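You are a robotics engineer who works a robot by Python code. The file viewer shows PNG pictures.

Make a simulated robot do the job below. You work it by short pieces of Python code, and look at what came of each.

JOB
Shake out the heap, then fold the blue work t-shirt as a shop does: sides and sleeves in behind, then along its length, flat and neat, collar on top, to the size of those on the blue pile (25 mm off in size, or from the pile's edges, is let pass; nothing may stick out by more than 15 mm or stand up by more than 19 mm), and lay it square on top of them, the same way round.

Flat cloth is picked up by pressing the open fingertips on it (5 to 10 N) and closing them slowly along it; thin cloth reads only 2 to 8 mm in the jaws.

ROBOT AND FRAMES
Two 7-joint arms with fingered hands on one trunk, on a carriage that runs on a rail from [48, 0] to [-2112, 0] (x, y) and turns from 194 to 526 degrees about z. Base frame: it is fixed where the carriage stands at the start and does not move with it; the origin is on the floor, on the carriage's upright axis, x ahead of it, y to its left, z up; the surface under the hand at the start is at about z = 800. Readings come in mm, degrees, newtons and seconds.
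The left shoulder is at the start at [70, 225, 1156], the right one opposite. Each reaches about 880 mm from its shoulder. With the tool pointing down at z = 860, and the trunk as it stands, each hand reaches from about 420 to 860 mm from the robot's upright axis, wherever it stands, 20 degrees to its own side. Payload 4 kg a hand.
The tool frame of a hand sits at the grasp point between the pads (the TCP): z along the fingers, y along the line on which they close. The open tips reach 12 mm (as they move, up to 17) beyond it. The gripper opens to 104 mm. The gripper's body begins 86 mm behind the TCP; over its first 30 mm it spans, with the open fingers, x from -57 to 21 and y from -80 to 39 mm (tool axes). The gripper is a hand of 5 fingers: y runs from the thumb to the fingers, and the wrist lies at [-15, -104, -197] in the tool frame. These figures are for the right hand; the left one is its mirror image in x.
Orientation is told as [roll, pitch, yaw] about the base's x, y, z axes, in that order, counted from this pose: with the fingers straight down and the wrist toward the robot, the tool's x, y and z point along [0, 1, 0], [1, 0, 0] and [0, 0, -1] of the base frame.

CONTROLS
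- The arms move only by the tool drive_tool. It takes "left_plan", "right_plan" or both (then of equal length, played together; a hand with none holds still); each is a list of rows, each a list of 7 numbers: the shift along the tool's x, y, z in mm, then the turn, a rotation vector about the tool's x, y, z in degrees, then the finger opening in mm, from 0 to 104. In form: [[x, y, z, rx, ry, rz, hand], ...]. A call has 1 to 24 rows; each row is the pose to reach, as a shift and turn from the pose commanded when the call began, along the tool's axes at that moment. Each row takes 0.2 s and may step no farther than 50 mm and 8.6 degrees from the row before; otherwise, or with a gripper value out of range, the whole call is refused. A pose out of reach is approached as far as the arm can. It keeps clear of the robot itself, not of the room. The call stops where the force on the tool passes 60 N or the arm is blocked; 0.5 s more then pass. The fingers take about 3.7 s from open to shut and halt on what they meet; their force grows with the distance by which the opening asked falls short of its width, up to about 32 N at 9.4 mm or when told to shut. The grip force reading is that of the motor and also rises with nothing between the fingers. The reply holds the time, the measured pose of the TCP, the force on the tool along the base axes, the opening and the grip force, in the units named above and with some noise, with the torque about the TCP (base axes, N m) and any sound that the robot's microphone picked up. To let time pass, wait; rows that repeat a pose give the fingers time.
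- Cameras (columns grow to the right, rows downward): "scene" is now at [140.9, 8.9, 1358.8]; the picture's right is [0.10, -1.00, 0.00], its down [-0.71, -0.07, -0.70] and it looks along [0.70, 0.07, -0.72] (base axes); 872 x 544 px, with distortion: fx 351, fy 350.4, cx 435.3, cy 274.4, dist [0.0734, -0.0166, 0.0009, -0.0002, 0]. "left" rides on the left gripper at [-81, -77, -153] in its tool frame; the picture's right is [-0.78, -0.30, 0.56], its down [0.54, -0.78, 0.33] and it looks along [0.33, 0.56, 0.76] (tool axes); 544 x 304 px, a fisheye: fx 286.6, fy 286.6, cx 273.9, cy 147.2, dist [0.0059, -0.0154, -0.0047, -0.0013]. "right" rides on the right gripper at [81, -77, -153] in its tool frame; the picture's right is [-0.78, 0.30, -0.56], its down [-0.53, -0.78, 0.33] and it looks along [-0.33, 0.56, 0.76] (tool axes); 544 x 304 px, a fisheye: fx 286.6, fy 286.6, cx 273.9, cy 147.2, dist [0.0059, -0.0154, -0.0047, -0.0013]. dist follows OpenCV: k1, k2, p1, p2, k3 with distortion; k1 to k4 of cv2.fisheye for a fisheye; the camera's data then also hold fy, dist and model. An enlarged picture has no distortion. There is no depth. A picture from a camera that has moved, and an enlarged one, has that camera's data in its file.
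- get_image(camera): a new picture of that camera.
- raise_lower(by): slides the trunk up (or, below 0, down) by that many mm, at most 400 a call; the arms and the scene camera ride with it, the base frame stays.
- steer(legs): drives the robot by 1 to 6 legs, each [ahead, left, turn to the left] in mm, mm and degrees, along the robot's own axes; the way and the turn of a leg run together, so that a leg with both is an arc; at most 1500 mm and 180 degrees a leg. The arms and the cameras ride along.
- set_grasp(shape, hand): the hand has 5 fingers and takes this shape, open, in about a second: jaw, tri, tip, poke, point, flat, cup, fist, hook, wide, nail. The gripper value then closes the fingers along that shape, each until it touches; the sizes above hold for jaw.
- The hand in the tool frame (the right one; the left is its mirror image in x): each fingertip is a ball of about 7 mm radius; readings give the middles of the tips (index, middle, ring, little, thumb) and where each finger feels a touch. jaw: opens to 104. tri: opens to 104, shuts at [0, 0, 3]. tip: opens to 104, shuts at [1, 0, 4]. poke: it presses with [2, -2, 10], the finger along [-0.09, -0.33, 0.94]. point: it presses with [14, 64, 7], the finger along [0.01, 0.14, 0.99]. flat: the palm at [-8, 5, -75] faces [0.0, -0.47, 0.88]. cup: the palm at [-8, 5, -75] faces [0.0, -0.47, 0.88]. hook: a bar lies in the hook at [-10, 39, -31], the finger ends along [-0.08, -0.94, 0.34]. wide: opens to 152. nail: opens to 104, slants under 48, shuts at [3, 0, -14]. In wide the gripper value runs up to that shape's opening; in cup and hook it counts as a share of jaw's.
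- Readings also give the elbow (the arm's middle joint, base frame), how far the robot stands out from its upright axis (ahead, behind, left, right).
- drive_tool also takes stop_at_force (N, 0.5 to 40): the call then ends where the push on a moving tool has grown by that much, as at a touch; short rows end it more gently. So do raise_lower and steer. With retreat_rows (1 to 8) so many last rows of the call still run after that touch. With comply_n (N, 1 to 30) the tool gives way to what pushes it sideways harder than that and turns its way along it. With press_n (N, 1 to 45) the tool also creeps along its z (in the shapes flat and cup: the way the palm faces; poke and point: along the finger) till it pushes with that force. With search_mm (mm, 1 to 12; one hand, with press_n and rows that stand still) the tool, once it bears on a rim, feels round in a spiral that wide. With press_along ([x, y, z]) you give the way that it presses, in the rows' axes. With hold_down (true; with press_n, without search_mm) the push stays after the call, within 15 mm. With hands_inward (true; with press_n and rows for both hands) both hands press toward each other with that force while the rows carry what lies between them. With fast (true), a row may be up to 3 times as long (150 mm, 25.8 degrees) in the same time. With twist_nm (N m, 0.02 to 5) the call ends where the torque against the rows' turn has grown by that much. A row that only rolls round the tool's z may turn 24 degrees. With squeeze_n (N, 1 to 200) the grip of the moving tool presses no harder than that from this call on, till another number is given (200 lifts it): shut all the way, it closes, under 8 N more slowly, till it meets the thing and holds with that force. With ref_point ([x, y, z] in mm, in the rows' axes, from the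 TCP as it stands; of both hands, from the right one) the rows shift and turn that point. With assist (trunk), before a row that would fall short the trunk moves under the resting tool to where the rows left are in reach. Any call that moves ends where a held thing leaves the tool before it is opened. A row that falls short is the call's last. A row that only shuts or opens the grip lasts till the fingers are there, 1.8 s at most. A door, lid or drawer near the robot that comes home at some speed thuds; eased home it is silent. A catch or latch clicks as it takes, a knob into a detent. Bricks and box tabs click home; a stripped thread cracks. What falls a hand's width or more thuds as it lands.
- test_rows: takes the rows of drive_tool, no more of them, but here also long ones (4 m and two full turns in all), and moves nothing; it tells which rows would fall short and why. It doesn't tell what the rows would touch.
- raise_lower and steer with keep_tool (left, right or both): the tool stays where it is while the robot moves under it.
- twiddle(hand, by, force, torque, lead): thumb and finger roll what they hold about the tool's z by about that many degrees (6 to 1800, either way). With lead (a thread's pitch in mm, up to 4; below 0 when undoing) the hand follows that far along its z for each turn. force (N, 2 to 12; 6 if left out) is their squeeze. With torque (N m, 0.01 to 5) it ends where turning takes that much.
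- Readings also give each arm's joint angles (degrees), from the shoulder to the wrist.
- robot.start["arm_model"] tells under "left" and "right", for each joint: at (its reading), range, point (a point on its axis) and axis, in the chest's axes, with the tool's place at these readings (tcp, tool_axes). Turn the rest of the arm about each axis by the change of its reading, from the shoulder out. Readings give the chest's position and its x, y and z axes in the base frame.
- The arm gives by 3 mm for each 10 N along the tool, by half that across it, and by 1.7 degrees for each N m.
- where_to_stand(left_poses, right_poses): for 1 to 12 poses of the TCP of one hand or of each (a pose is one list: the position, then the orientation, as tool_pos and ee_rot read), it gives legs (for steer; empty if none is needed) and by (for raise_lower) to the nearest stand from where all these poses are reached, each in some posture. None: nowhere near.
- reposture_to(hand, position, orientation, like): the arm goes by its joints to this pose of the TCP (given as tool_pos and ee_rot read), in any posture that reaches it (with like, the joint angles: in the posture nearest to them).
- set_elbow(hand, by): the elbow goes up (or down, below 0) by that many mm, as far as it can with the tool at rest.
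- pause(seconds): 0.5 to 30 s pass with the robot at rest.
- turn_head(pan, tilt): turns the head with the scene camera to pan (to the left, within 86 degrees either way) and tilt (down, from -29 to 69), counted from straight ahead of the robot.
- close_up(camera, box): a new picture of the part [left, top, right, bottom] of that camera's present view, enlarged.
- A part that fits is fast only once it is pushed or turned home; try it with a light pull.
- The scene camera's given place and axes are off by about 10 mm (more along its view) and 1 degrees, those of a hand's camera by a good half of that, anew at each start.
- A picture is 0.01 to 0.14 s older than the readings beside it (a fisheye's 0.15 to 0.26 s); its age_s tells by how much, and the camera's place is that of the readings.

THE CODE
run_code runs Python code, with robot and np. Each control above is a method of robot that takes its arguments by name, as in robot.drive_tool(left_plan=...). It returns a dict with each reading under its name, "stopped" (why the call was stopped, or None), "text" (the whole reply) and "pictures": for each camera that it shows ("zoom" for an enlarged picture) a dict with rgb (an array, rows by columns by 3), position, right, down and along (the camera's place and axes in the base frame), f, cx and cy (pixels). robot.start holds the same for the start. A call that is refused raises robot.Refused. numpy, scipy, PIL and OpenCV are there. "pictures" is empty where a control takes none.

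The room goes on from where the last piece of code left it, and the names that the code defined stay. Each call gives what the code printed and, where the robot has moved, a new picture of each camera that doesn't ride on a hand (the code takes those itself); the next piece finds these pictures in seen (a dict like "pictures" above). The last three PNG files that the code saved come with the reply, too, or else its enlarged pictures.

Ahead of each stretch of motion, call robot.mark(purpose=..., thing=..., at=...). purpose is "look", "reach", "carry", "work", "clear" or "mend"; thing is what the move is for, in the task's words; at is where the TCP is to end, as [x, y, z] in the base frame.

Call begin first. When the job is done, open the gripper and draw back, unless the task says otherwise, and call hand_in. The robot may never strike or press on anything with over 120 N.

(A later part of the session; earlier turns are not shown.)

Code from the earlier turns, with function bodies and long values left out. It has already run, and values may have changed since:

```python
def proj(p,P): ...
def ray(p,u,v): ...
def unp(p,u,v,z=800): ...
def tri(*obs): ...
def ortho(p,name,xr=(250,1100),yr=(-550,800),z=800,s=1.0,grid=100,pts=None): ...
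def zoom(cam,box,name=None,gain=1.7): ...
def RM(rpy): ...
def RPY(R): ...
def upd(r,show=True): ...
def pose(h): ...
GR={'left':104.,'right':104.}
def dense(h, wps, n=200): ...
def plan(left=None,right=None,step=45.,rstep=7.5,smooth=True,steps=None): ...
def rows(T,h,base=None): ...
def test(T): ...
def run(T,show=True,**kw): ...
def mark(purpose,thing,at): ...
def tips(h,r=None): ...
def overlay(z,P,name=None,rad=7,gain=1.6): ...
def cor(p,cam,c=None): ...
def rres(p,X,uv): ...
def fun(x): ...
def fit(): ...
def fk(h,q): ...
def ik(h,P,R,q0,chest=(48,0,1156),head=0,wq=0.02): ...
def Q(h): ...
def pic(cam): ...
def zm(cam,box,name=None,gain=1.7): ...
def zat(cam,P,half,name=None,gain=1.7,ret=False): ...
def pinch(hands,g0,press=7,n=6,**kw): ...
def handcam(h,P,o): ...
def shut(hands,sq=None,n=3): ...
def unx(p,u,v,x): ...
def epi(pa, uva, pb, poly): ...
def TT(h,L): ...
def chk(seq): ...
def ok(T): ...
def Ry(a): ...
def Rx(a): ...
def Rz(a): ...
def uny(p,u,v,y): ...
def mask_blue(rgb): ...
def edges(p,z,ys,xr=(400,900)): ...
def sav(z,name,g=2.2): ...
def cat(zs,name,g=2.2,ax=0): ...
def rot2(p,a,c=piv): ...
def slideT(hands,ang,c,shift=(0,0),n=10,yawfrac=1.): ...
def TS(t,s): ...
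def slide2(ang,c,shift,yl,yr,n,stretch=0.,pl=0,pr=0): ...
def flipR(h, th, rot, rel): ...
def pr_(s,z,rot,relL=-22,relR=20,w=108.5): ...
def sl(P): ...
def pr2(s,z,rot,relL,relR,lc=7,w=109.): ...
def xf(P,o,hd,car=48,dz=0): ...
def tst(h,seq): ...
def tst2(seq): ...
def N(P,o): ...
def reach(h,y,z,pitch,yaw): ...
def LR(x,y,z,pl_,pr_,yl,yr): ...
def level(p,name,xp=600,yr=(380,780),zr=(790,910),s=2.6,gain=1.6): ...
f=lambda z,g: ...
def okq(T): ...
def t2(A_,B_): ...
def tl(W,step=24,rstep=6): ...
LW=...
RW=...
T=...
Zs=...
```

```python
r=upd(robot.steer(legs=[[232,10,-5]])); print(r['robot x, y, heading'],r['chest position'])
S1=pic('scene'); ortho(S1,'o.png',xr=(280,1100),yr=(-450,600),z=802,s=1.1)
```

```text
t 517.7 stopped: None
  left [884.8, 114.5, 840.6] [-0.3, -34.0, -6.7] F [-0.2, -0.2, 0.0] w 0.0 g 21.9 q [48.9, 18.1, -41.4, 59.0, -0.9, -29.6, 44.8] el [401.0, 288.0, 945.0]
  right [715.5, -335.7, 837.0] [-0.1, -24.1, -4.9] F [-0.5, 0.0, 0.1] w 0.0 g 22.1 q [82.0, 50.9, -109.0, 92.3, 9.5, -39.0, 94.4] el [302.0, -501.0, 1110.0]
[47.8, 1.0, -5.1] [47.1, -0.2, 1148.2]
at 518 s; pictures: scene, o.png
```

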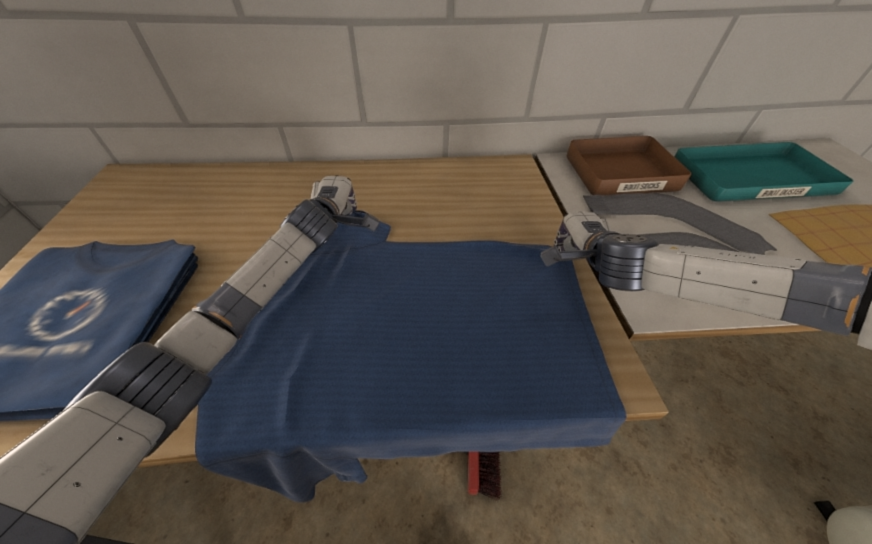

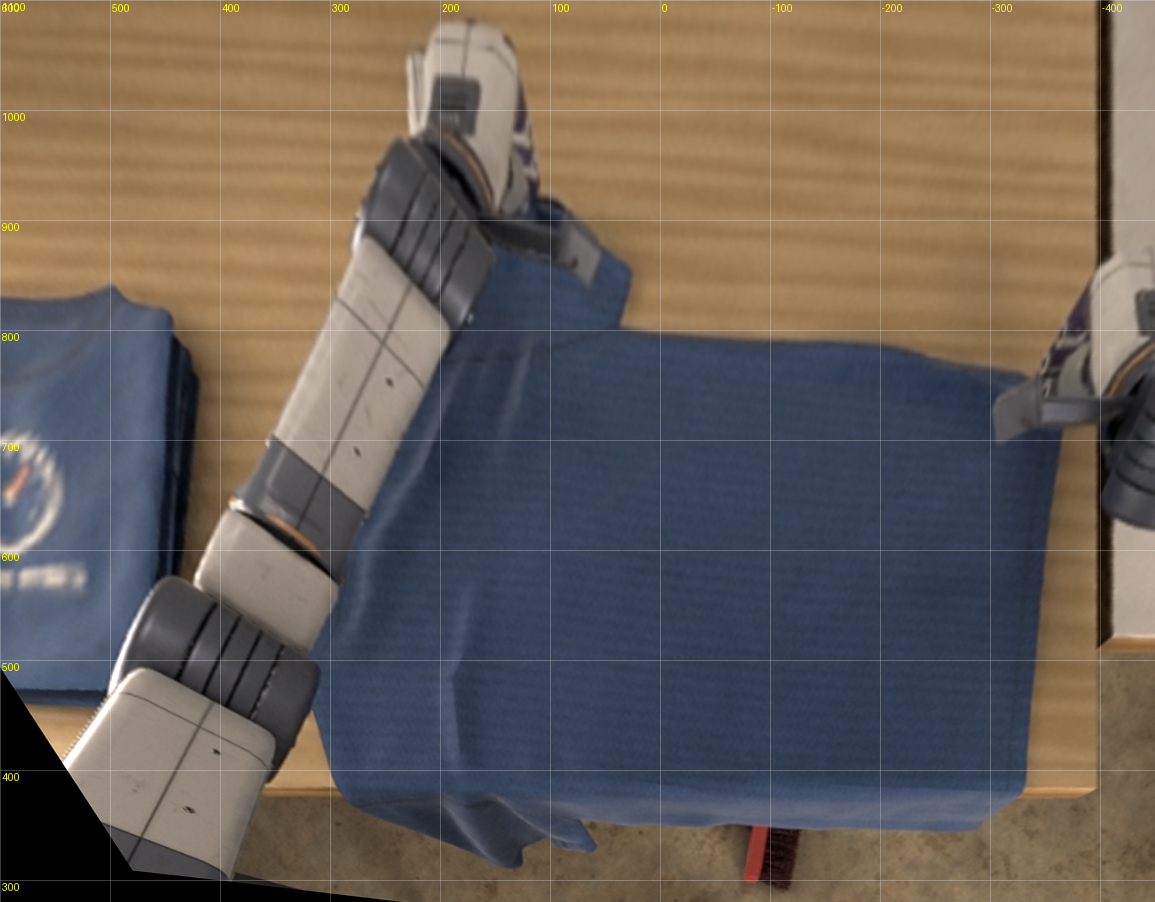

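```python
PL,RL=pose('left'); PR,RR=pose('right')
for hd_,cz in [(-20,1148),(-20,1050),(-25,1080),(-30,1148)]:
    print(hd_,cz)
    chk([((48,0,cz),hd_,(PL,RL),(PR,RR)),
         ((48,0,cz),hd_,((1024,85,838),(0,-45,-14)),((789,-338,835),(0,-35,-14))),
         ((48,0,cz),hd_,((910,113,935),(0,-35,-14)),((700,-316,900),(0,-30,-14))),
         ((48,0,cz),hd_,((630,183,825),(0,-45,-14)),((625,-297,825),(0,-45,-14)))])
```

```text
-20 1148
 l q[34, 39, -30, 77, -1, -36, 52] e0 el[419, 322, 933] wr[691, 153, 946] r q[83, 27, -109, 77, 16, -33, 89] e0 el[278, -471, 1103] wr[539, -335, 974]
 l q[65, 17, -26, 7, -6, 12, 36] e16 el[508, 168, 1025] wr[806, 149, 910] r q[75, 15, -102, 57, -3, -36, 102] e0 el[314, -410, 1055] wr[593, -304, 937]
 l q[50, 48, -43, 77, 21, -34, 43] e0 el[454, 350, 1005] wr[721, 176, 1037] r q[84, 29, -104, 90, 11, -53, 94] e0 el[274, -477, 1111] wr[513, -285, 1019]
 l q[-29, 38, 6, 122, -32, -22, 69] e0 el[157, 423, 904] wr[427, 249, 891] r q[68, 33, -107, 99, -27, -68, 113] e0 el[235, -486, 1030] wr[414, -260, 891]
-20 1050
 l q[42, 44, -32, 85, 10, -47, 46] e0 el[440, 339, 875] wr[691, 153, 946] r q[95, 30, -111, 84, 32, -36, 80] e0 el[270, -482, 1069] wr[539, -335, 974]
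 l q[67, 28, -51, 30, 19, -4, 38] e0 el[511, 226, 941] wr[821, 151, 904] r q[86, 19, -104, 67, 12, -41, 94] e0 el[312, -434, 1023] wr[593, -304, 937]
 l q[63, 52, -50, 80, 32, -42, 40] e0 el[470, 361, 962] wr[721, 176, 1037] r q[97, 30, -105, 94, 25, -55, 88] e0 el[269, -483, 1081] wr[513, -285, 1019]
 l q[15, 93, -54, 135, -38, -57, 119] e0 el[318, 503, 1053] wr[427, 249, 891] r q[82, 36, -109, 110, -13, -71, 108] e0 el[240, -505, 1002] wr[414, -260, 891]
-25 1080
 l q[33, 50, -27, 88, 8, -44, 52] e0 el[439, 346, 900] wr[691, 153, 946] r q[91, 21, -111, 77, 29, -32, 81] e0 el[266, -465, 1080] wr[539, -335, 974]
 l q[58, 34, -40, 36, 9, -5, 43] e0 el[512, 231, 941] wr[821, 151, 904] r q[82, 10, -104, 57, 9, -36, 94] e0 el[304, -409, 1029] wr[593, -304, 937]
 l q[53, 59, -43, 84, 28, -40, 43] e0 el[469, 366, 979] wr[721, 176, 1037] r q[93, 22, -104, 88, 22, -52, 89] e0 el[261, -470, 1091] wr[513, -285, 1019]
 l q[5, 97, -56, 133, -46, -64, 131] e0 el[358, 478, 1104] wr[427, 249, 891] r q[77, 29, -108, 103, -17, -67, 109] e0 el[226, -492, 1006] wr[414, -260, 891]
-30 1148
 l q[20, 51, -19, 86, -1, -37, 60] e0 el[430, 339, 947] wr[691, 153, 946] r q[83, 11, -111, 64, 22, -27, 85] e0 el[262, -437, 1100] wr[539, -335, 974]
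 l q[50, 33, -22, 30, -11, 3, 49] e0 el[512, 200, 976] wr[821, 151, 904] r q[73, -4, -102, 38, -1, -26, 99] e0 el[296, -356, 1047] wr[593, -304, 937]
 l q[36, 64, -34, 85, 19, -33, 53] e0 el[464, 367, 1028] wr[721, 176, 1037] r q[84, 14, -104, 79, 14, -47, 91] e0 el[253, -450, 1110] wr[513, -285, 1019]
 l q[-42, 28, 22, 125, -33, -17, 70] e0 el[144, 399, 918] wr[427, 249, 891] r q[68, 20, -107, 91, -26, -62, 112] e0 el[207, -466, 1022] wr[414, -260, 891]
at 518 s; pictures: none, as the robot has not moved
```

```python
mark('mend','blue work t-shirt (draw it onto the table)',(1020,85,838))
r=upd(robot.steer(legs=[[0,0,-24]],keep_tool='both')); print(r['robot x, y, heading'],r['chest position'])
T=plan(left=[((1018,86,838),(0,-45,-14),0)],right=[((786,-339,835),(0,-35,-14),0)],step=14,rstep=4)
if not r['stopped'] and ok(T):
    r=run(T)
    S1=pic('scene'); ortho(S1,'o.png',xr=(250,1120),yr=(-450,560),z=802,s=1.1)
```

```text
t 521.9 stopped: None
  left [884.7, 121.6, 839.4] [-0.4, -34.0, -6.4] F [-0.5, -0.6, -0.3] w 0.0 g 21.7 q [21.4, 50.0, -20.7, 84.5, -1.1, -36.6, 59.0] el [427.0, 341.0, 947.0]
  right [719.4, -330.7, 836.4] [0.2, -24.0, -4.7] F [-0.1, -0.1, 0.1] w 0.0 g 22.0 q [83.0, 12.4, -111.2, 65.5, 21.4, -27.1, 85.4] el [268.0, -439.0, 1100.0]
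[47.5, 4.5, -28.6] [48.4, -0.3, 1148.2]
t 524.8 stopped: None
  left [1017.8, 85.2, 838.4] [-0.1, -45.2, -13.9] F [-0.8, -0.2, -0.3] w 0.0 g 21.3 q [49.3, 31.9, -21.9, 32.0, -11.7, 2.5, 49.2] el [506.1, 205.0, 972.0]
  right [786.1, -339.4, 835.0] [0.0, -35.1, -14.0] F [0.3, 0.2, 0.2] w 0.0 g 22.0 q [72.6, 0.5, -99.4, 43.1, -2.7, -28.8, 97.2] el [295.0, -371.0, 1043.0]
at 525 s; pictures: scene, o.png
```

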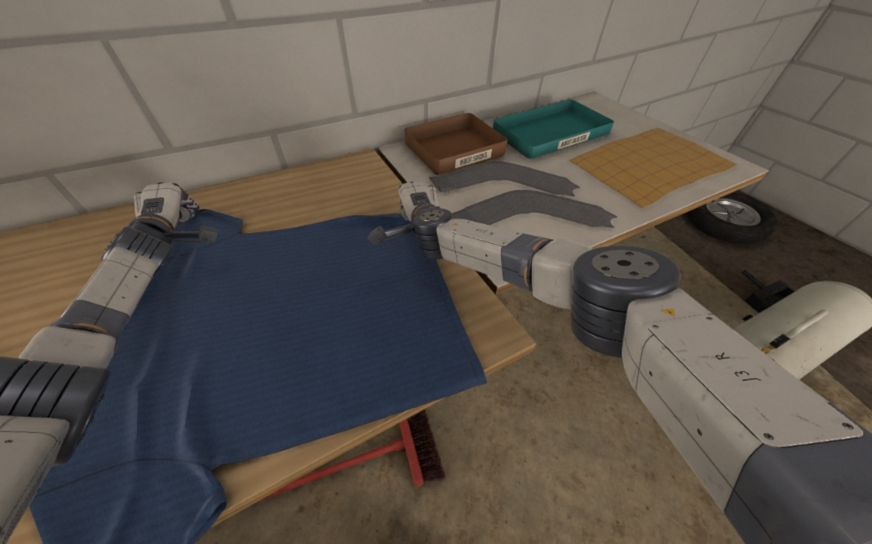

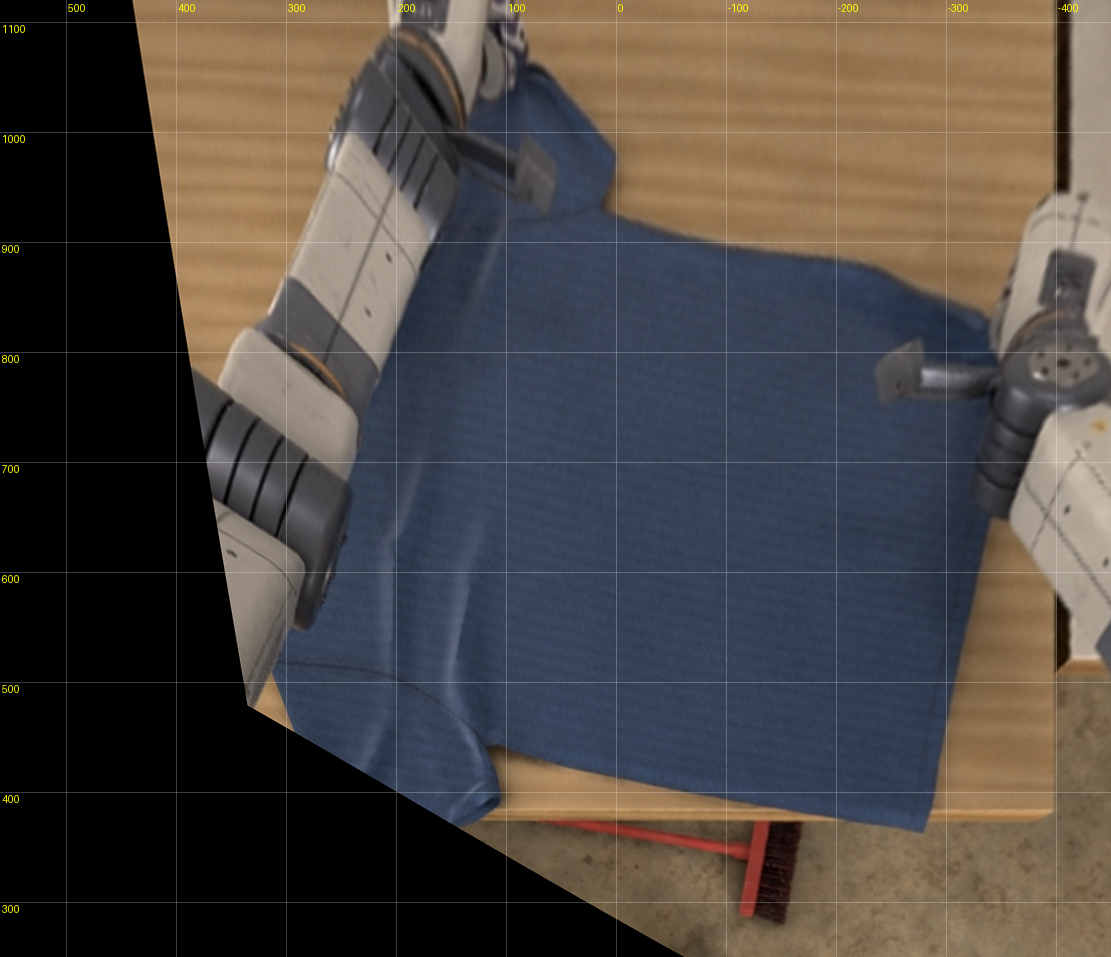

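```python
mark('look','blue work t-shirt',pose('left')[0])
upd(robot.turn_head(pan=30,tilt=56),False)
S1=pic('scene'); ortho(S1,'o.png',xr=(250,1120),yr=(-450,560),z=802,s=1.1)
Zl=zm('left',[120,60,544,304],'b.png',1.8); Zr=zm('right',[0,60,424,304],'c.png',1.8)
```

```text
at 527 s; pictures: scene, o.png, b.png, c.png
```

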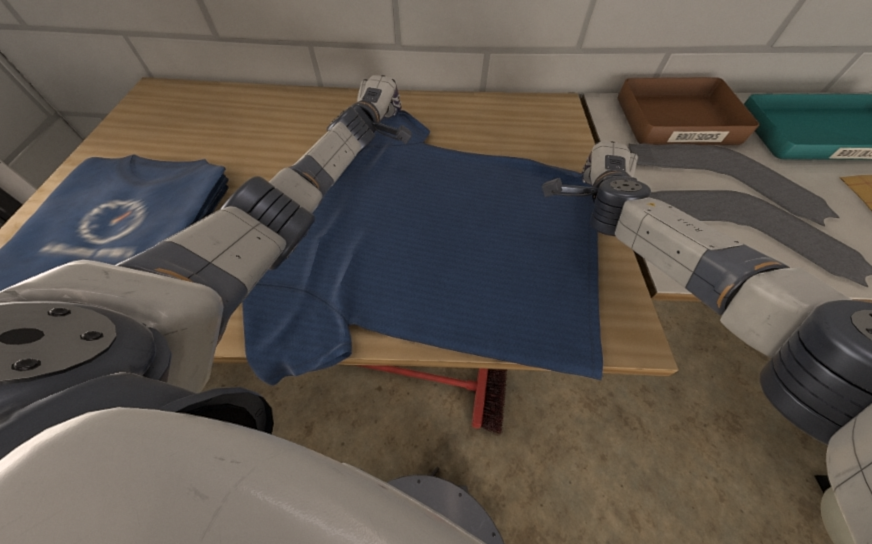

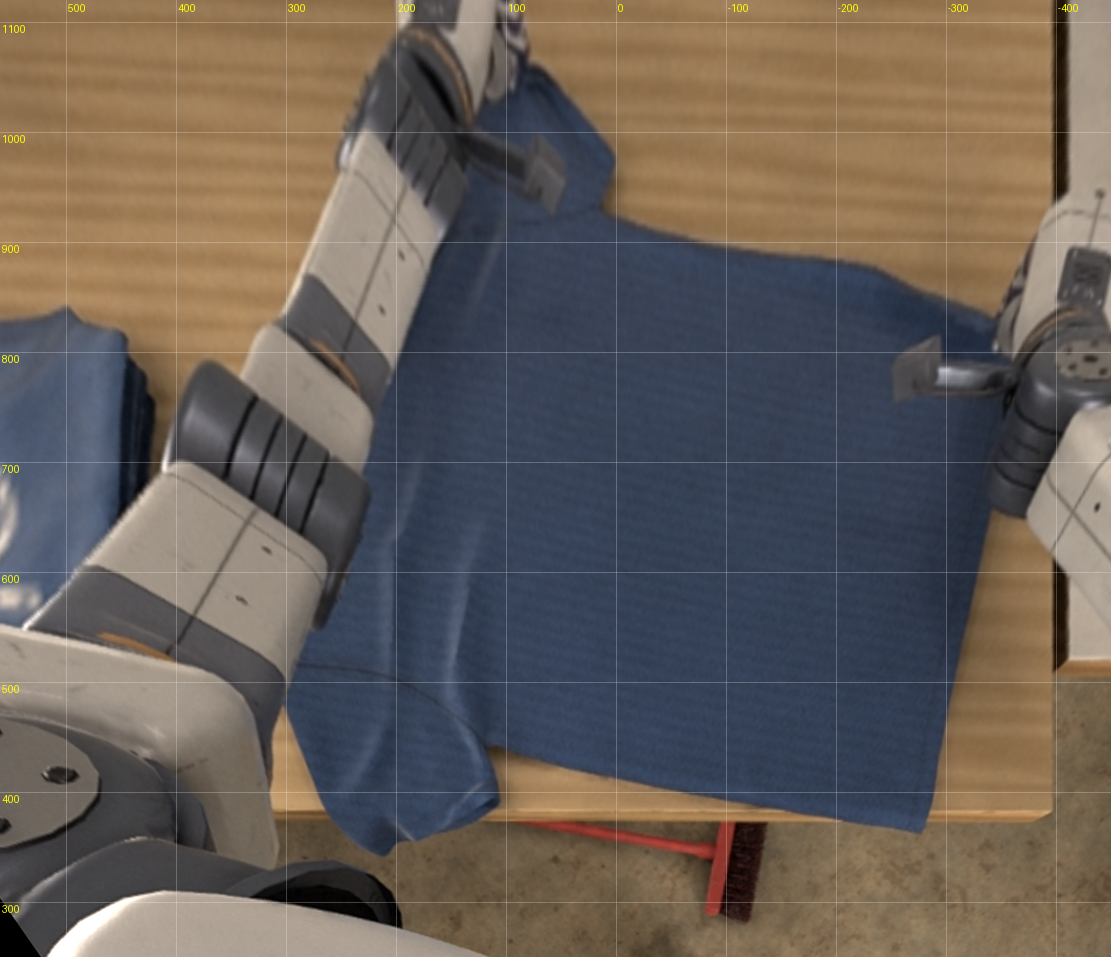

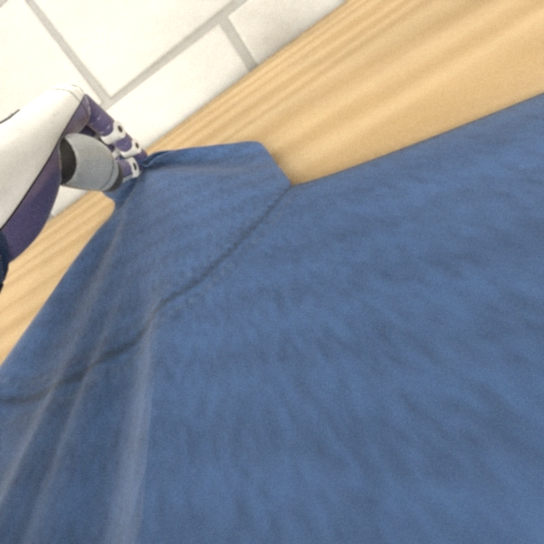

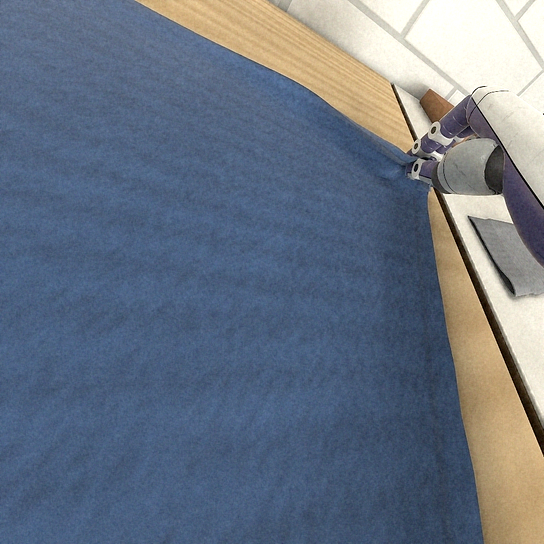

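```python
th1=11.; O1=np.array([365.,-280.]); ev=np.array([np.cos(np.radians(th1)),-np.sin(np.radians(th1))]); eu=np.array([-ev[1],ev[0]])
def UV(u,v,z): return np.r_[O1+eu*u+ev*v,z]
def uv_(P): d=np.array(P[:2])-O1; return np.round([d@eu,d@ev],1)
print(uv_(pose('left')[0]),uv_(pose('right')[0]))
uL,uR=484.,22.
LW=[(UV(uL,v,z),(0,p,-11),0) for v,z,p in [(500,915,-35),(375,972,-25),(255,945,-30),(182,878,-40),(157,833,-46)]]
RW=[(UV(uR,v,z),(0,p,-11),0) for v,z,p in [(405,858,-30),(367,872,-25),(325,863,-33),(300,845,-42),(291,832,-47)]]
print([round(np.linalg.norm(np.array(a[0])-np.array(b[0]))) for a,b in zip(LW,RW)])
T=plan(left=LW,right=RW,step=26,rstep=5)
if ok(T):
    mark('work','blue work t-shirt (fold the far side and sleeve in)',LW[-1][0])
    r=run(T)
    S1=pic('scene'); ortho(S1,'o.png',xr=(300,950),yr=(-450,480),z=806,s=1.2,grid=50,pts=[UV(u,365,0) for u in range(0,700,100)])
    Zl=zm('left',[120,20,544,304],'b.png',1.8); Zr=zm('right',[0,20,424,304],'c.png',1.8)
```

```text
[483.7 571.1] [ 22.4 424.5]
[475, 473, 474, 478, 481]
t 531.6 stopped: None
  left [611.6, 165.5, 833.8] [-0.2, -45.9, -10.9] F [0.2, -0.5, 0.0] w 0.0 g 21.6 q [11.3, 87.3, -72.5, 129.3, -52.7, -76.8, 130.0] el [390.0, 455.0, 1115.0]
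  right [654.5, -313.7, 832.2] [0.1, -46.7, -10.9] F [0.1, 0.1, 0.2] w 0.0 g 22.0 q [65.6, 22.5, -101.0, 85.8, -30.7, -52.3, 111.5] el [205.0, -469.0, 1012.0]
at 532 s; pictures: scene, o.png, b.png, c.png
```

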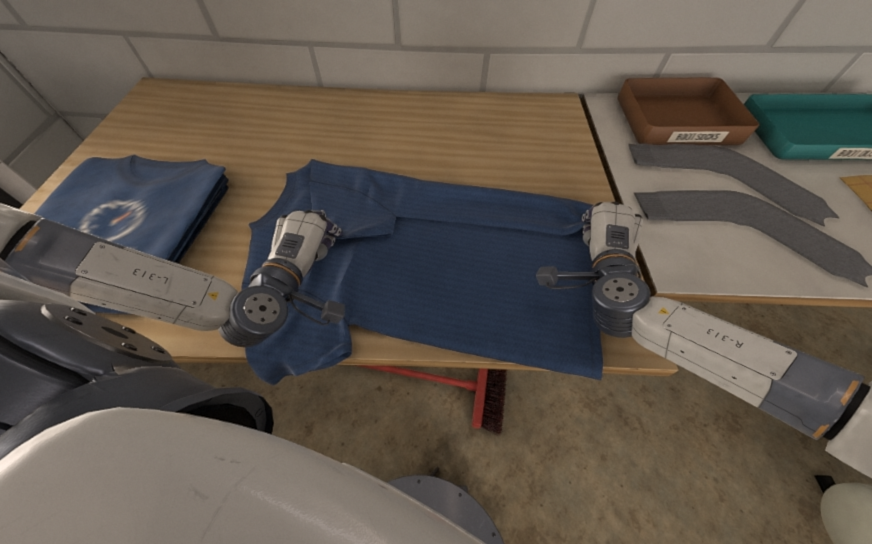

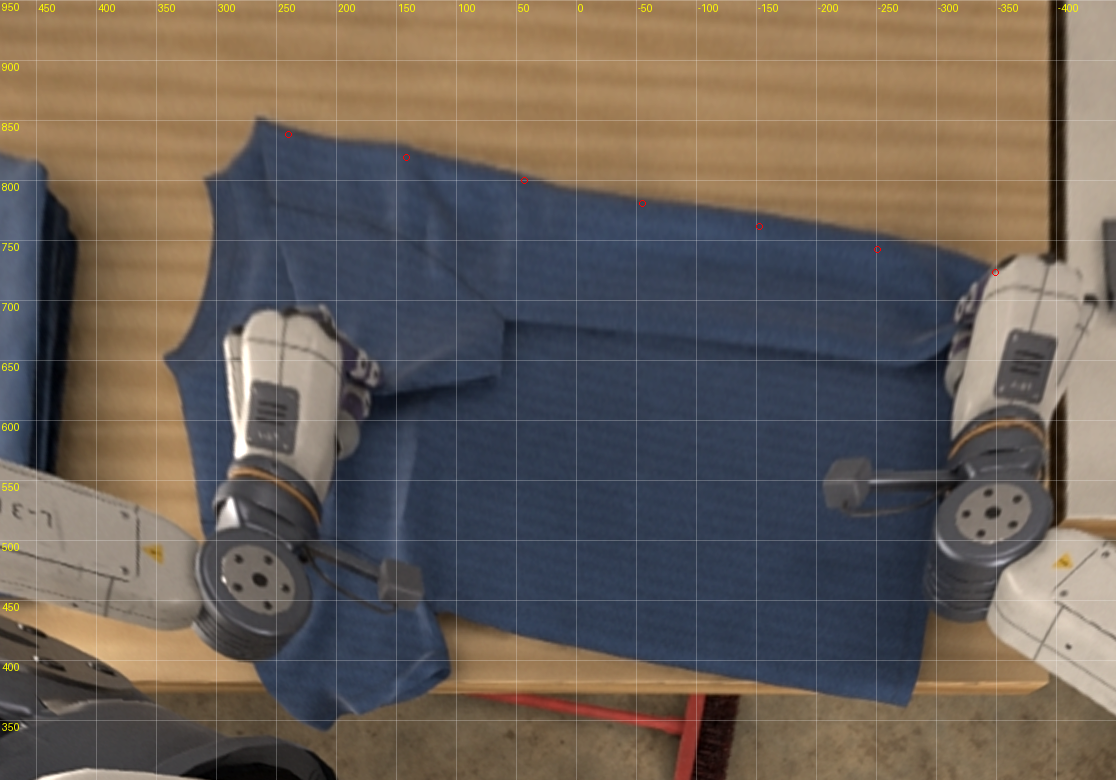

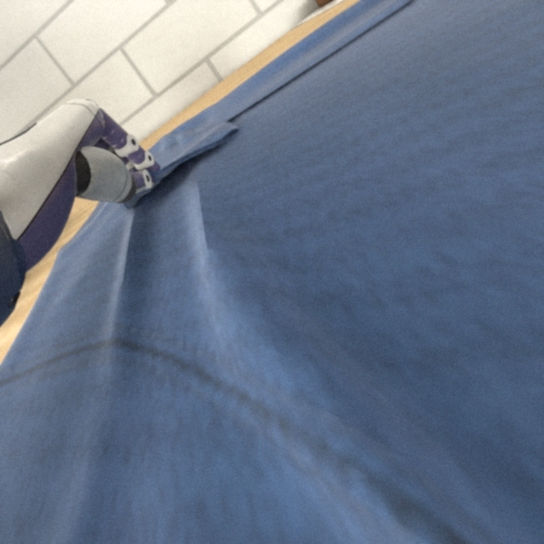

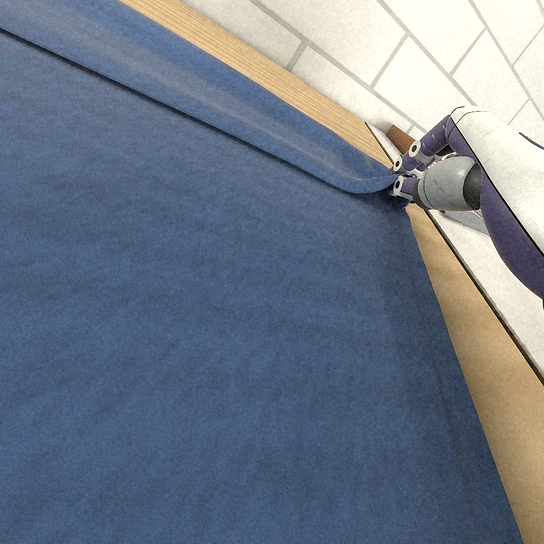

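```python
T=plan(left=[(UV(uL+2,152,830),None,0)],right=[(UV(uR,277,828),None,0)],step=8,smooth=False)
if ok(T):
    r=run(T,show=False)
    mark('clear','blue work t-shirt (let the far side go)',UV(uL,100,850))
    r=robot.drive_tool(left_plan=[[0,0,0,0,0,0,18.]],right_plan=[[0,0,0,0,0,0,18.]]); upd(r); GR.update(left=18.,right=18.)
    print(tips('left').round(),tips('right').round())
    T=plan(left=[(UV(uL+2,125,831),None,22),(UV(uL+2,105,842),(0,-38,-11),30)],right=[(UV(uR,250,829),None,22),(UV(uR,228,842),(0,-38,-11),30)],step=12,rstep=5)
    if ok(T): r=run(T)
    S1=pic('scene'); ortho(S1,'o.png',xr=(300,950),yr=(-450,480),z=806,s=1.2,grid=50,pts=[UV(u,365,0) for u in range(0,700,100)])
    Zl=zm('left',[120,20,544,304],'b.png',1.8); Zr=zm('right',[0,20,424,304],'c.png',1.8)
```

```text
t 533.7 stopped: None
  left [606.9, 168.6, 830.8] [-0.1, -45.9, -11.0] F [0.0, -0.7, 0.0] w 20.2 g 0.0 q [10.6, 87.4, -73.1, 129.3, -53.6, -77.5, 130.6] el [390.0, 456.0, 1115.0]
  right [641.2, -311.6, 828.2] [0.1, -46.7, -10.9] F [-0.1, 0.2, 0.1] w 18.8 g 0.1 q [65.4, 23.8, -102.1, 88.4, -31.3, -54.2, 112.0] el [199.0, -474.0, 1012.0]
[[619. 160. 839.]
 [622. 177. 839.]
 [624. 193. 842.]
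 [619. 209. 852.]
 [598. 171. 817.]] [[ 655. -309.  837.]
 [ 653. -325.  838.]
 [ 648. -341.  839.]
 [ 636. -354.  849.]
 [ 631. -309.  813.]]
t 535.5 stopped: None
  left [561.3, 177.1, 841.4] [-0.1, -38.1, -10.9] F [-0.1, -0.4, -0.2] w 31.4 g 0.1 q [8.3, 94.1, -74.7, 138.9, -48.9, -77.8, 129.5] el [384.0, 461.0, 1154.0]
  right [592.9, -301.4, 841.6] [-0.4, -38.4, -11.0] F [0.2, 0.2, 0.1] w 30.5 g 0.1 q [69.1, 29.0, -102.7, 102.1, -16.8, -59.1, 101.5] el [182.0, -497.0, 1035.0]
at 536 s; pictures: scene, o.png, b.png, c.png
```

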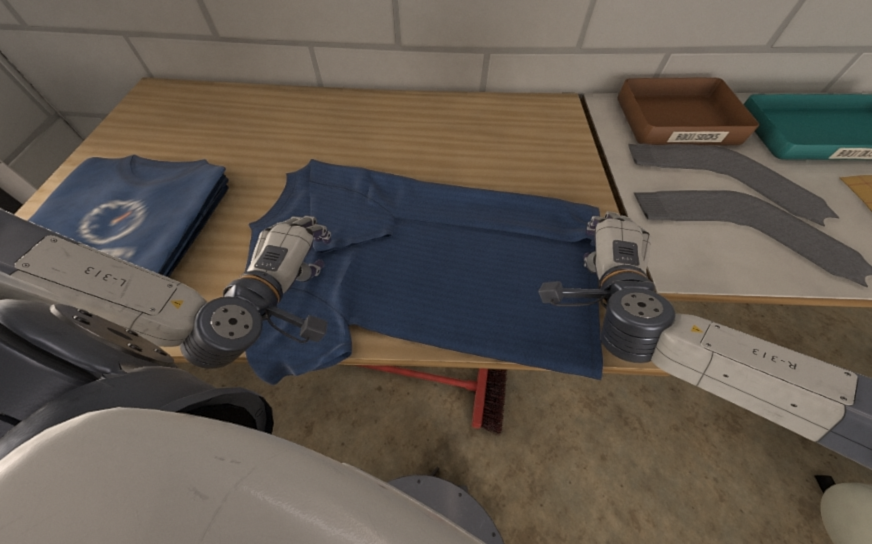

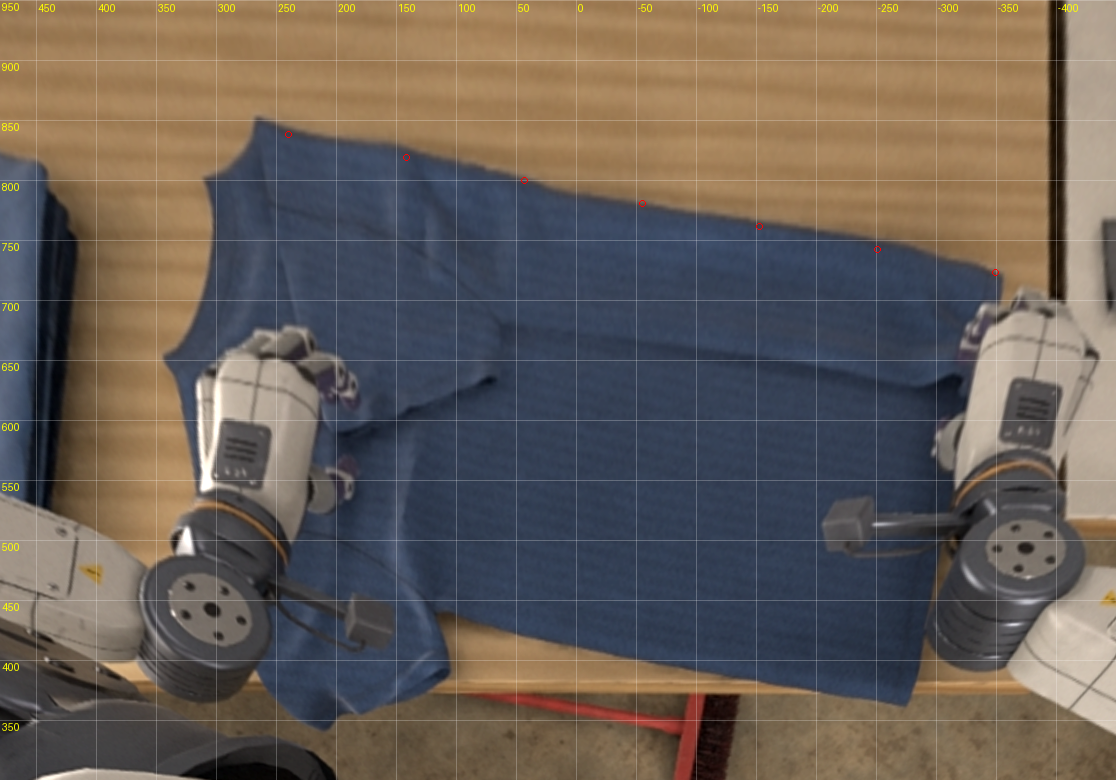

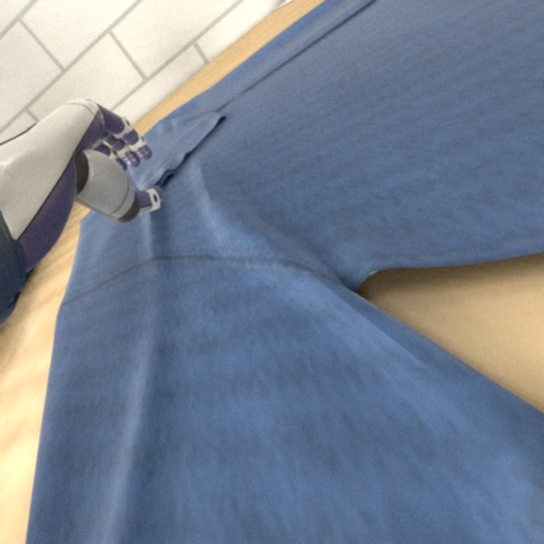

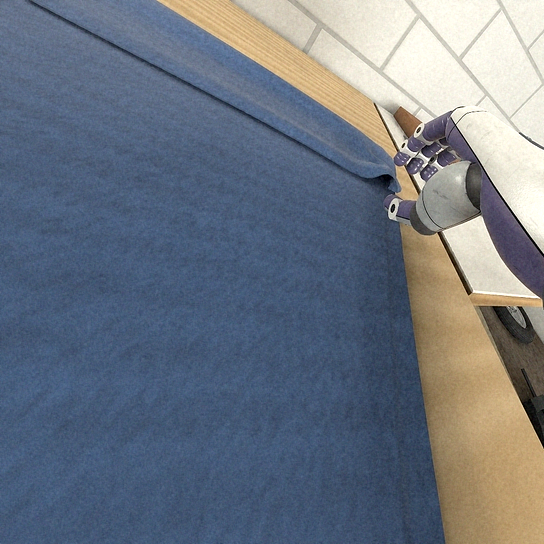

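```python
mark('reach','blue work t-shirt (near side)',pose('left')[0])
r=upd(robot.steer(legs=[[-192,-49,28.6]],keep_tool='both')); print(r['robot x, y, heading'])
upd(robot.turn_head(pan=0,tilt=48),False)
S1=pic('scene'); ortho(S1,'o.png',xr=(300,950),yr=(-450,480),z=804,s=1.2,grid=50,pts=[UV(u,365,0) for u in range(0,700,100)])
Za=zat('scene',(450,230,800),150,'a.png',2.0)
```

```text
t 540.5 stopped: None
  left [560.3, 178.7, 841.6] [0.1, -37.9, -10.7] F [0.3, -0.2, 0.1] w 31.4 g 0.1 q [50.5, 42.6, -70.3, 91.1, -12.9, -34.6, 81.6] el [128.0, 442.0, 986.0]
  right [594.2, -299.9, 841.2] [0.1, -38.1, -11.0] F [0.0, 0.1, 0.4] w 30.5 g 0.0 q [70.8, 46.1, -98.6, 83.9, -11.7, -49.9, 108.4] el [159.0, -455.0, 1063.0]
[-148.0, -3.3, 0.5]
at 542 s; pictures: scene, o.png, a.png
```

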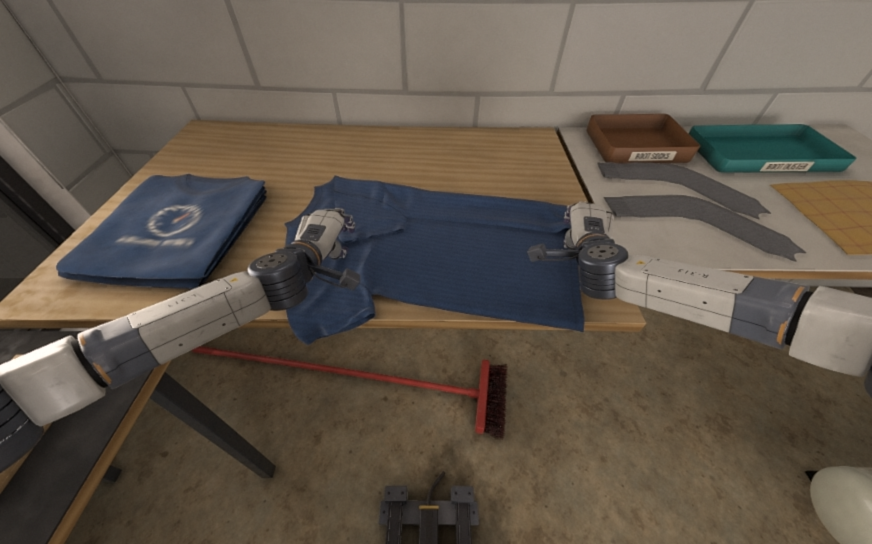

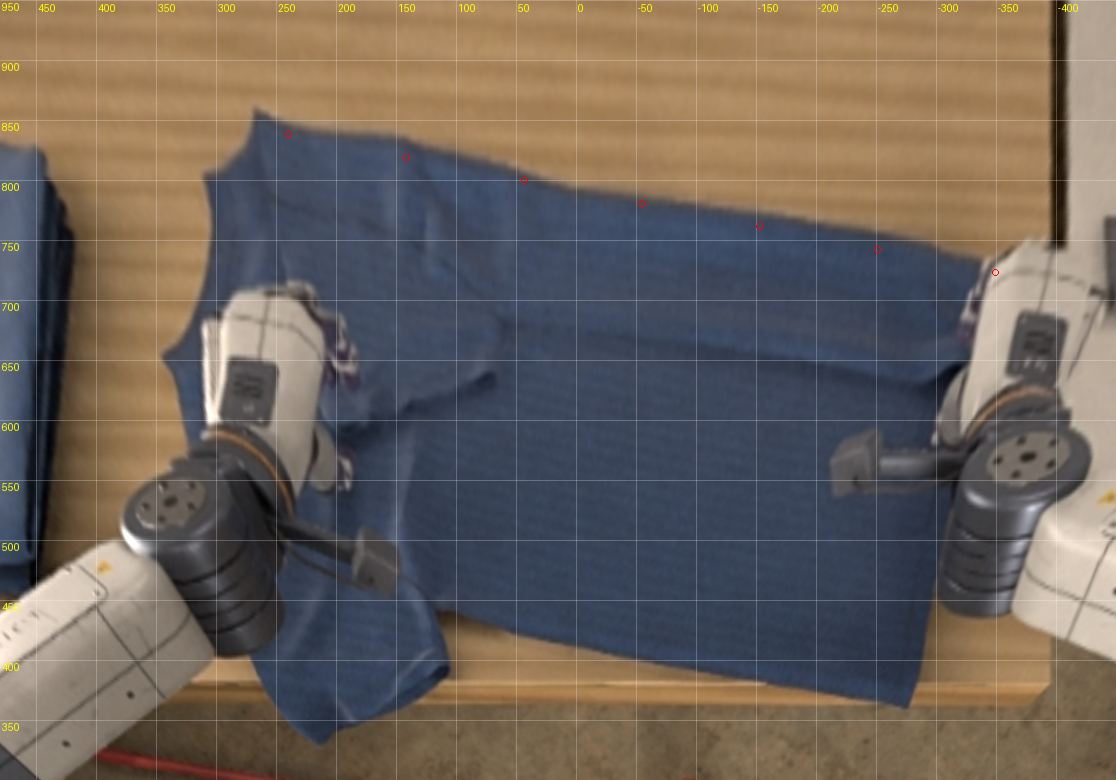

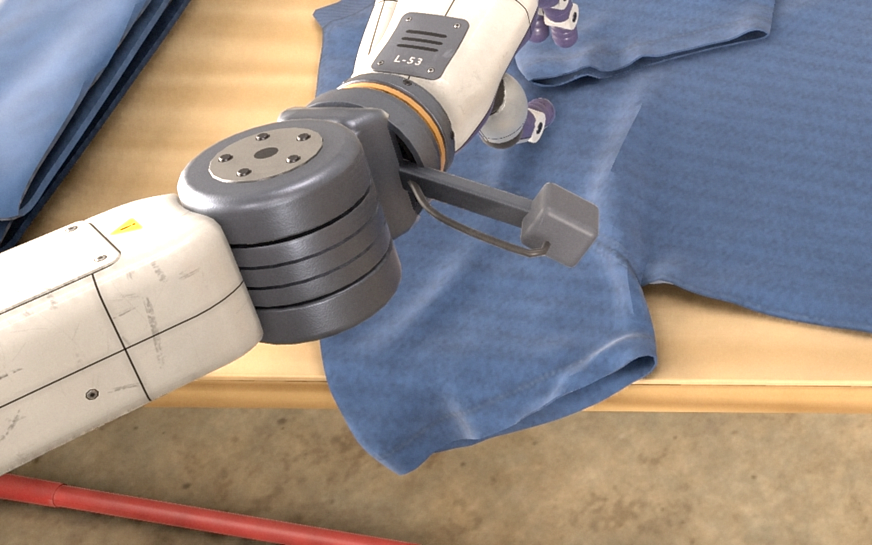

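```python
thL=np.array([1.6,-31.5,3.2]); thR=np.array([-1.6,-31.5,3.2])
RLp=RM((0,-22,5)); RRp=RM((0,-22,-5))
PLt=np.array([508,283,820.])-RLp@thL; PRt=np.array([446,-248,820.])-RRp@thR
T=plan(left=[((550,230,858),(0,-30,-3),45),(PLt+[0,0,14],RLp,45),(PLt,RLp,45)],right=[((540,-280,856),(0,-30,-8),45),(PRt+[0,0,14],RRp,45),(PRt,RRp,45)],steps=[35,35,14])
if ok(T):
    mark('work','blue work t-shirt (smooth the near side out)',PLt+[3,14,-8])
    run(T,False)
    pa=(RLp.T@np.array([0,0,-1.])).tolist()
    rw=[[0,0,0,0,0,0,45.]]*8
    r=upd(robot.drive_tool(left_plan=rw,right_plan=rw,press_n=4.5,press_along=pa)); print(tips('left')[4].round(1),tips('right')[4].round(1))
```

```text
t 545.5 stopped: None
  left [535.4, 283.5, 824.8] [-0.2, -22.2, 5.2] F [-0.8, 0.1, 4.5] w 44.5 g 0.0 q [56.8, 50.8, -74.5, 93.4, 12.2, -47.9, 73.9] el [116.0, 477.0, 1027.0]
  right [473.4, -249.0, 823.8] [0.1, -22.0, -4.9] F [-0.5, -0.1, 4.5] w 43.7 g 0.0 q [74.0, 54.7, -102.2, 107.9, 6.8, -56.4, 95.5] el [128.0, -490.0, 1086.0]
[509.4 282.3 810.9] [ 447.2 -247.2  810.2]
at 546 s; pictures: scene
```

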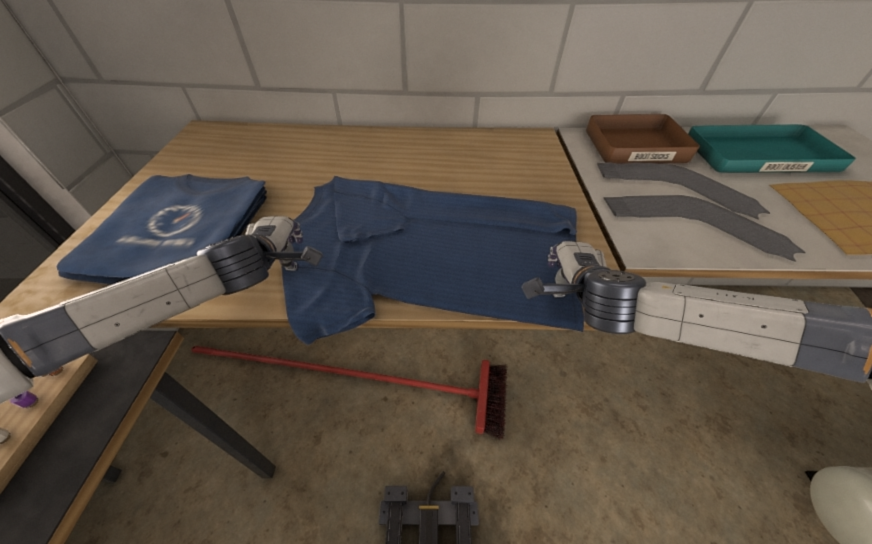

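```python
PL,RL=pose('left'); PR,RR=pose('right')
T=plan(left=[(PL+[2,17,-0.6],RL,45)],right=[(PR+[-21,2,-0.6],RR,45)],step=6,smooth=False)
r=run(T)
S1=zm('scene',[250,160,620,360]); ortho(S1,'o.png',xr=(300,950),yr=(-450,480),z=804,s=1.2,grid=50)
Za=zat('scene',(520,200,800),150,'a.png',2.0)
Zl=zm('left',[200,0,544,304],'b.png',1.8)
```

```text
t 547.2 stopped: None
  left [537.8, 299.3, 825.0] [-0.4, -22.3, 5.3] F [0.4, -2.0, 4.7] w 44.8 g 0.0 q [56.8, 52.2, -74.1, 92.4, 13.3, -45.6, 73.0] el [111.0, 483.0, 1030.0]
  right [453.0, -246.5, 824.1] [0.1, -22.1, -4.9] F [2.2, -0.3, 6.2] w 44.5 g 0.0 q [72.8, 56.5, -101.8, 112.1, 5.1, -59.0, 96.3] el [118.0, -497.0, 1084.0]
at 548 s; pictures: scene, o.png, a.png, b.png
```

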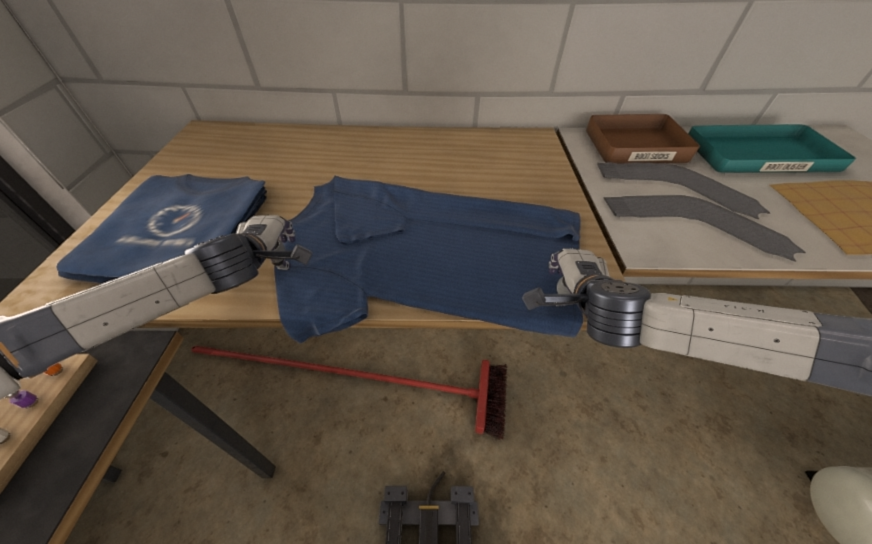

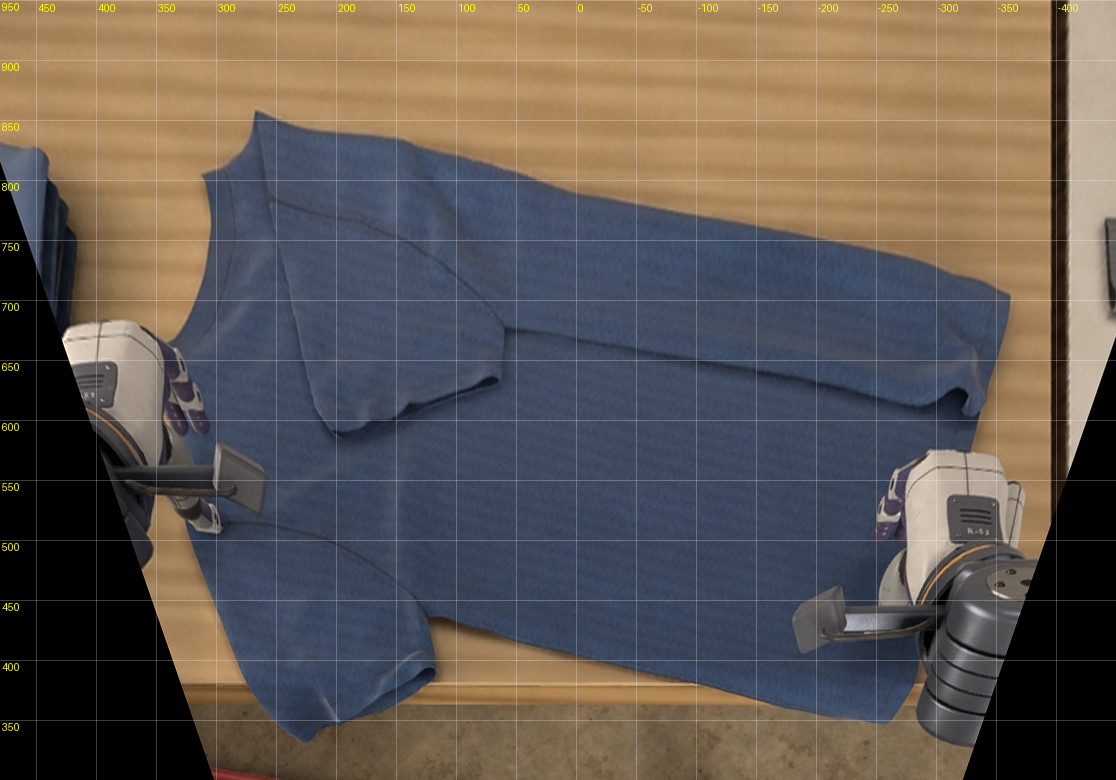

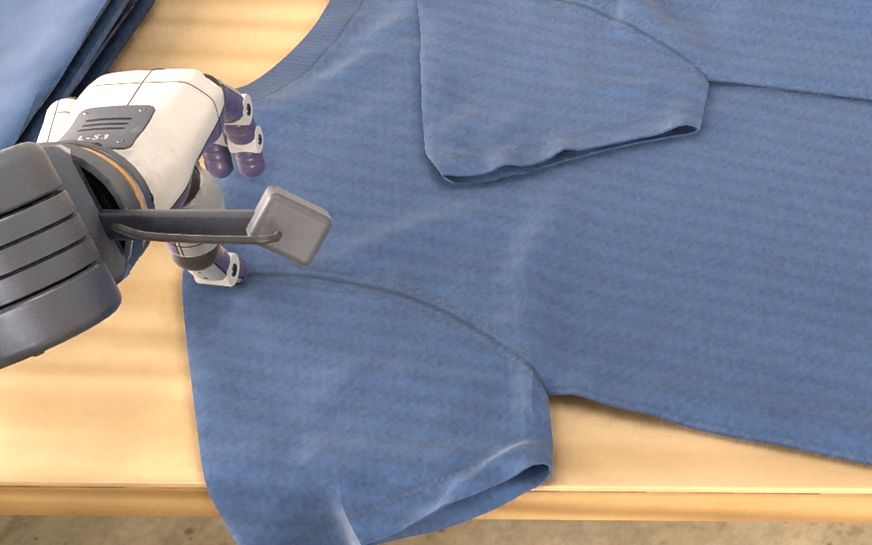

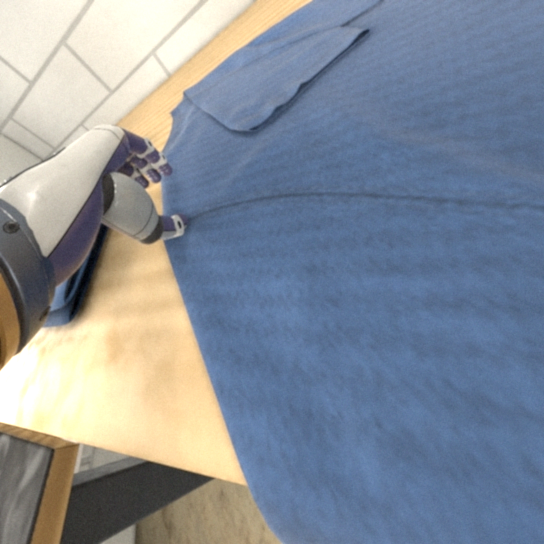

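```python
PL,RL=pose('left'); PR,RR=pose('right')
T=plan(left=[(PL+[-6,-2,22],RL,48),((420,262,862),(0,-45,0),54),((335,238,845),(0,-66,-4),56),((308,234,802),(0,-76,-5),56)],
       right=[(PR+[-6,0,22],RR,48),((385,-248,860),(0,-45,-6),54),((325,-249,843),(0,-66,-8),56),((308,-248,802),(0,-76,-8),56)],steps=[22,42,40,30],rstep=7.5)
if ok(T):
    mark('reach','blue work t-shirt (near hem corner and cuff)',(369,228,806))
    r=run(T); print(tips('left').round(),tips('right').round())
    El=zat('left',(360,228,795),70); Cr=zat('right',(360,-256,795),70); cat([El,Cr],'c.png',1.6,1)
    Es=zat('scene',(360,228,795),60); Cs=zat('scene',(360,-256,795),60); cat([Es,Cs],'a.png',2.0,0)
```

```text
t 550.7 stopped: None
  left [307.9, 235.7, 798.7] [2.0, -75.8, -7.3] F [0.1, -0.3, 0.0] w 55.2 g 0.0 q [14.6, 55.2, -78.8, 103.5, -97.3, -80.7, 134.5] el [-23.0, 493.0, 946.0]
  right [307.7, -247.8, 799.0] [0.1, -76.0, -8.0] F [0.1, 0.3, 0.5] w 55.2 g 0.2 q [36.5, 49.8, -108.3, 104.3, -78.9, -105.8, 125.3] el [59.0, -471.0, 957.0]
[[320. 228. 831.]
 [321. 246. 832.]
 [319. 263. 832.]
 [309. 278. 839.]
 [302. 237. 764.]] [[ 321. -243.  831.]
 [ 317. -260.  832.]
 [ 312. -277.  833.]
 [ 299. -290.  839.]
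 [ 302. -247.  764.]]
at 551 s; pictures: scene, c.png, a.png
```

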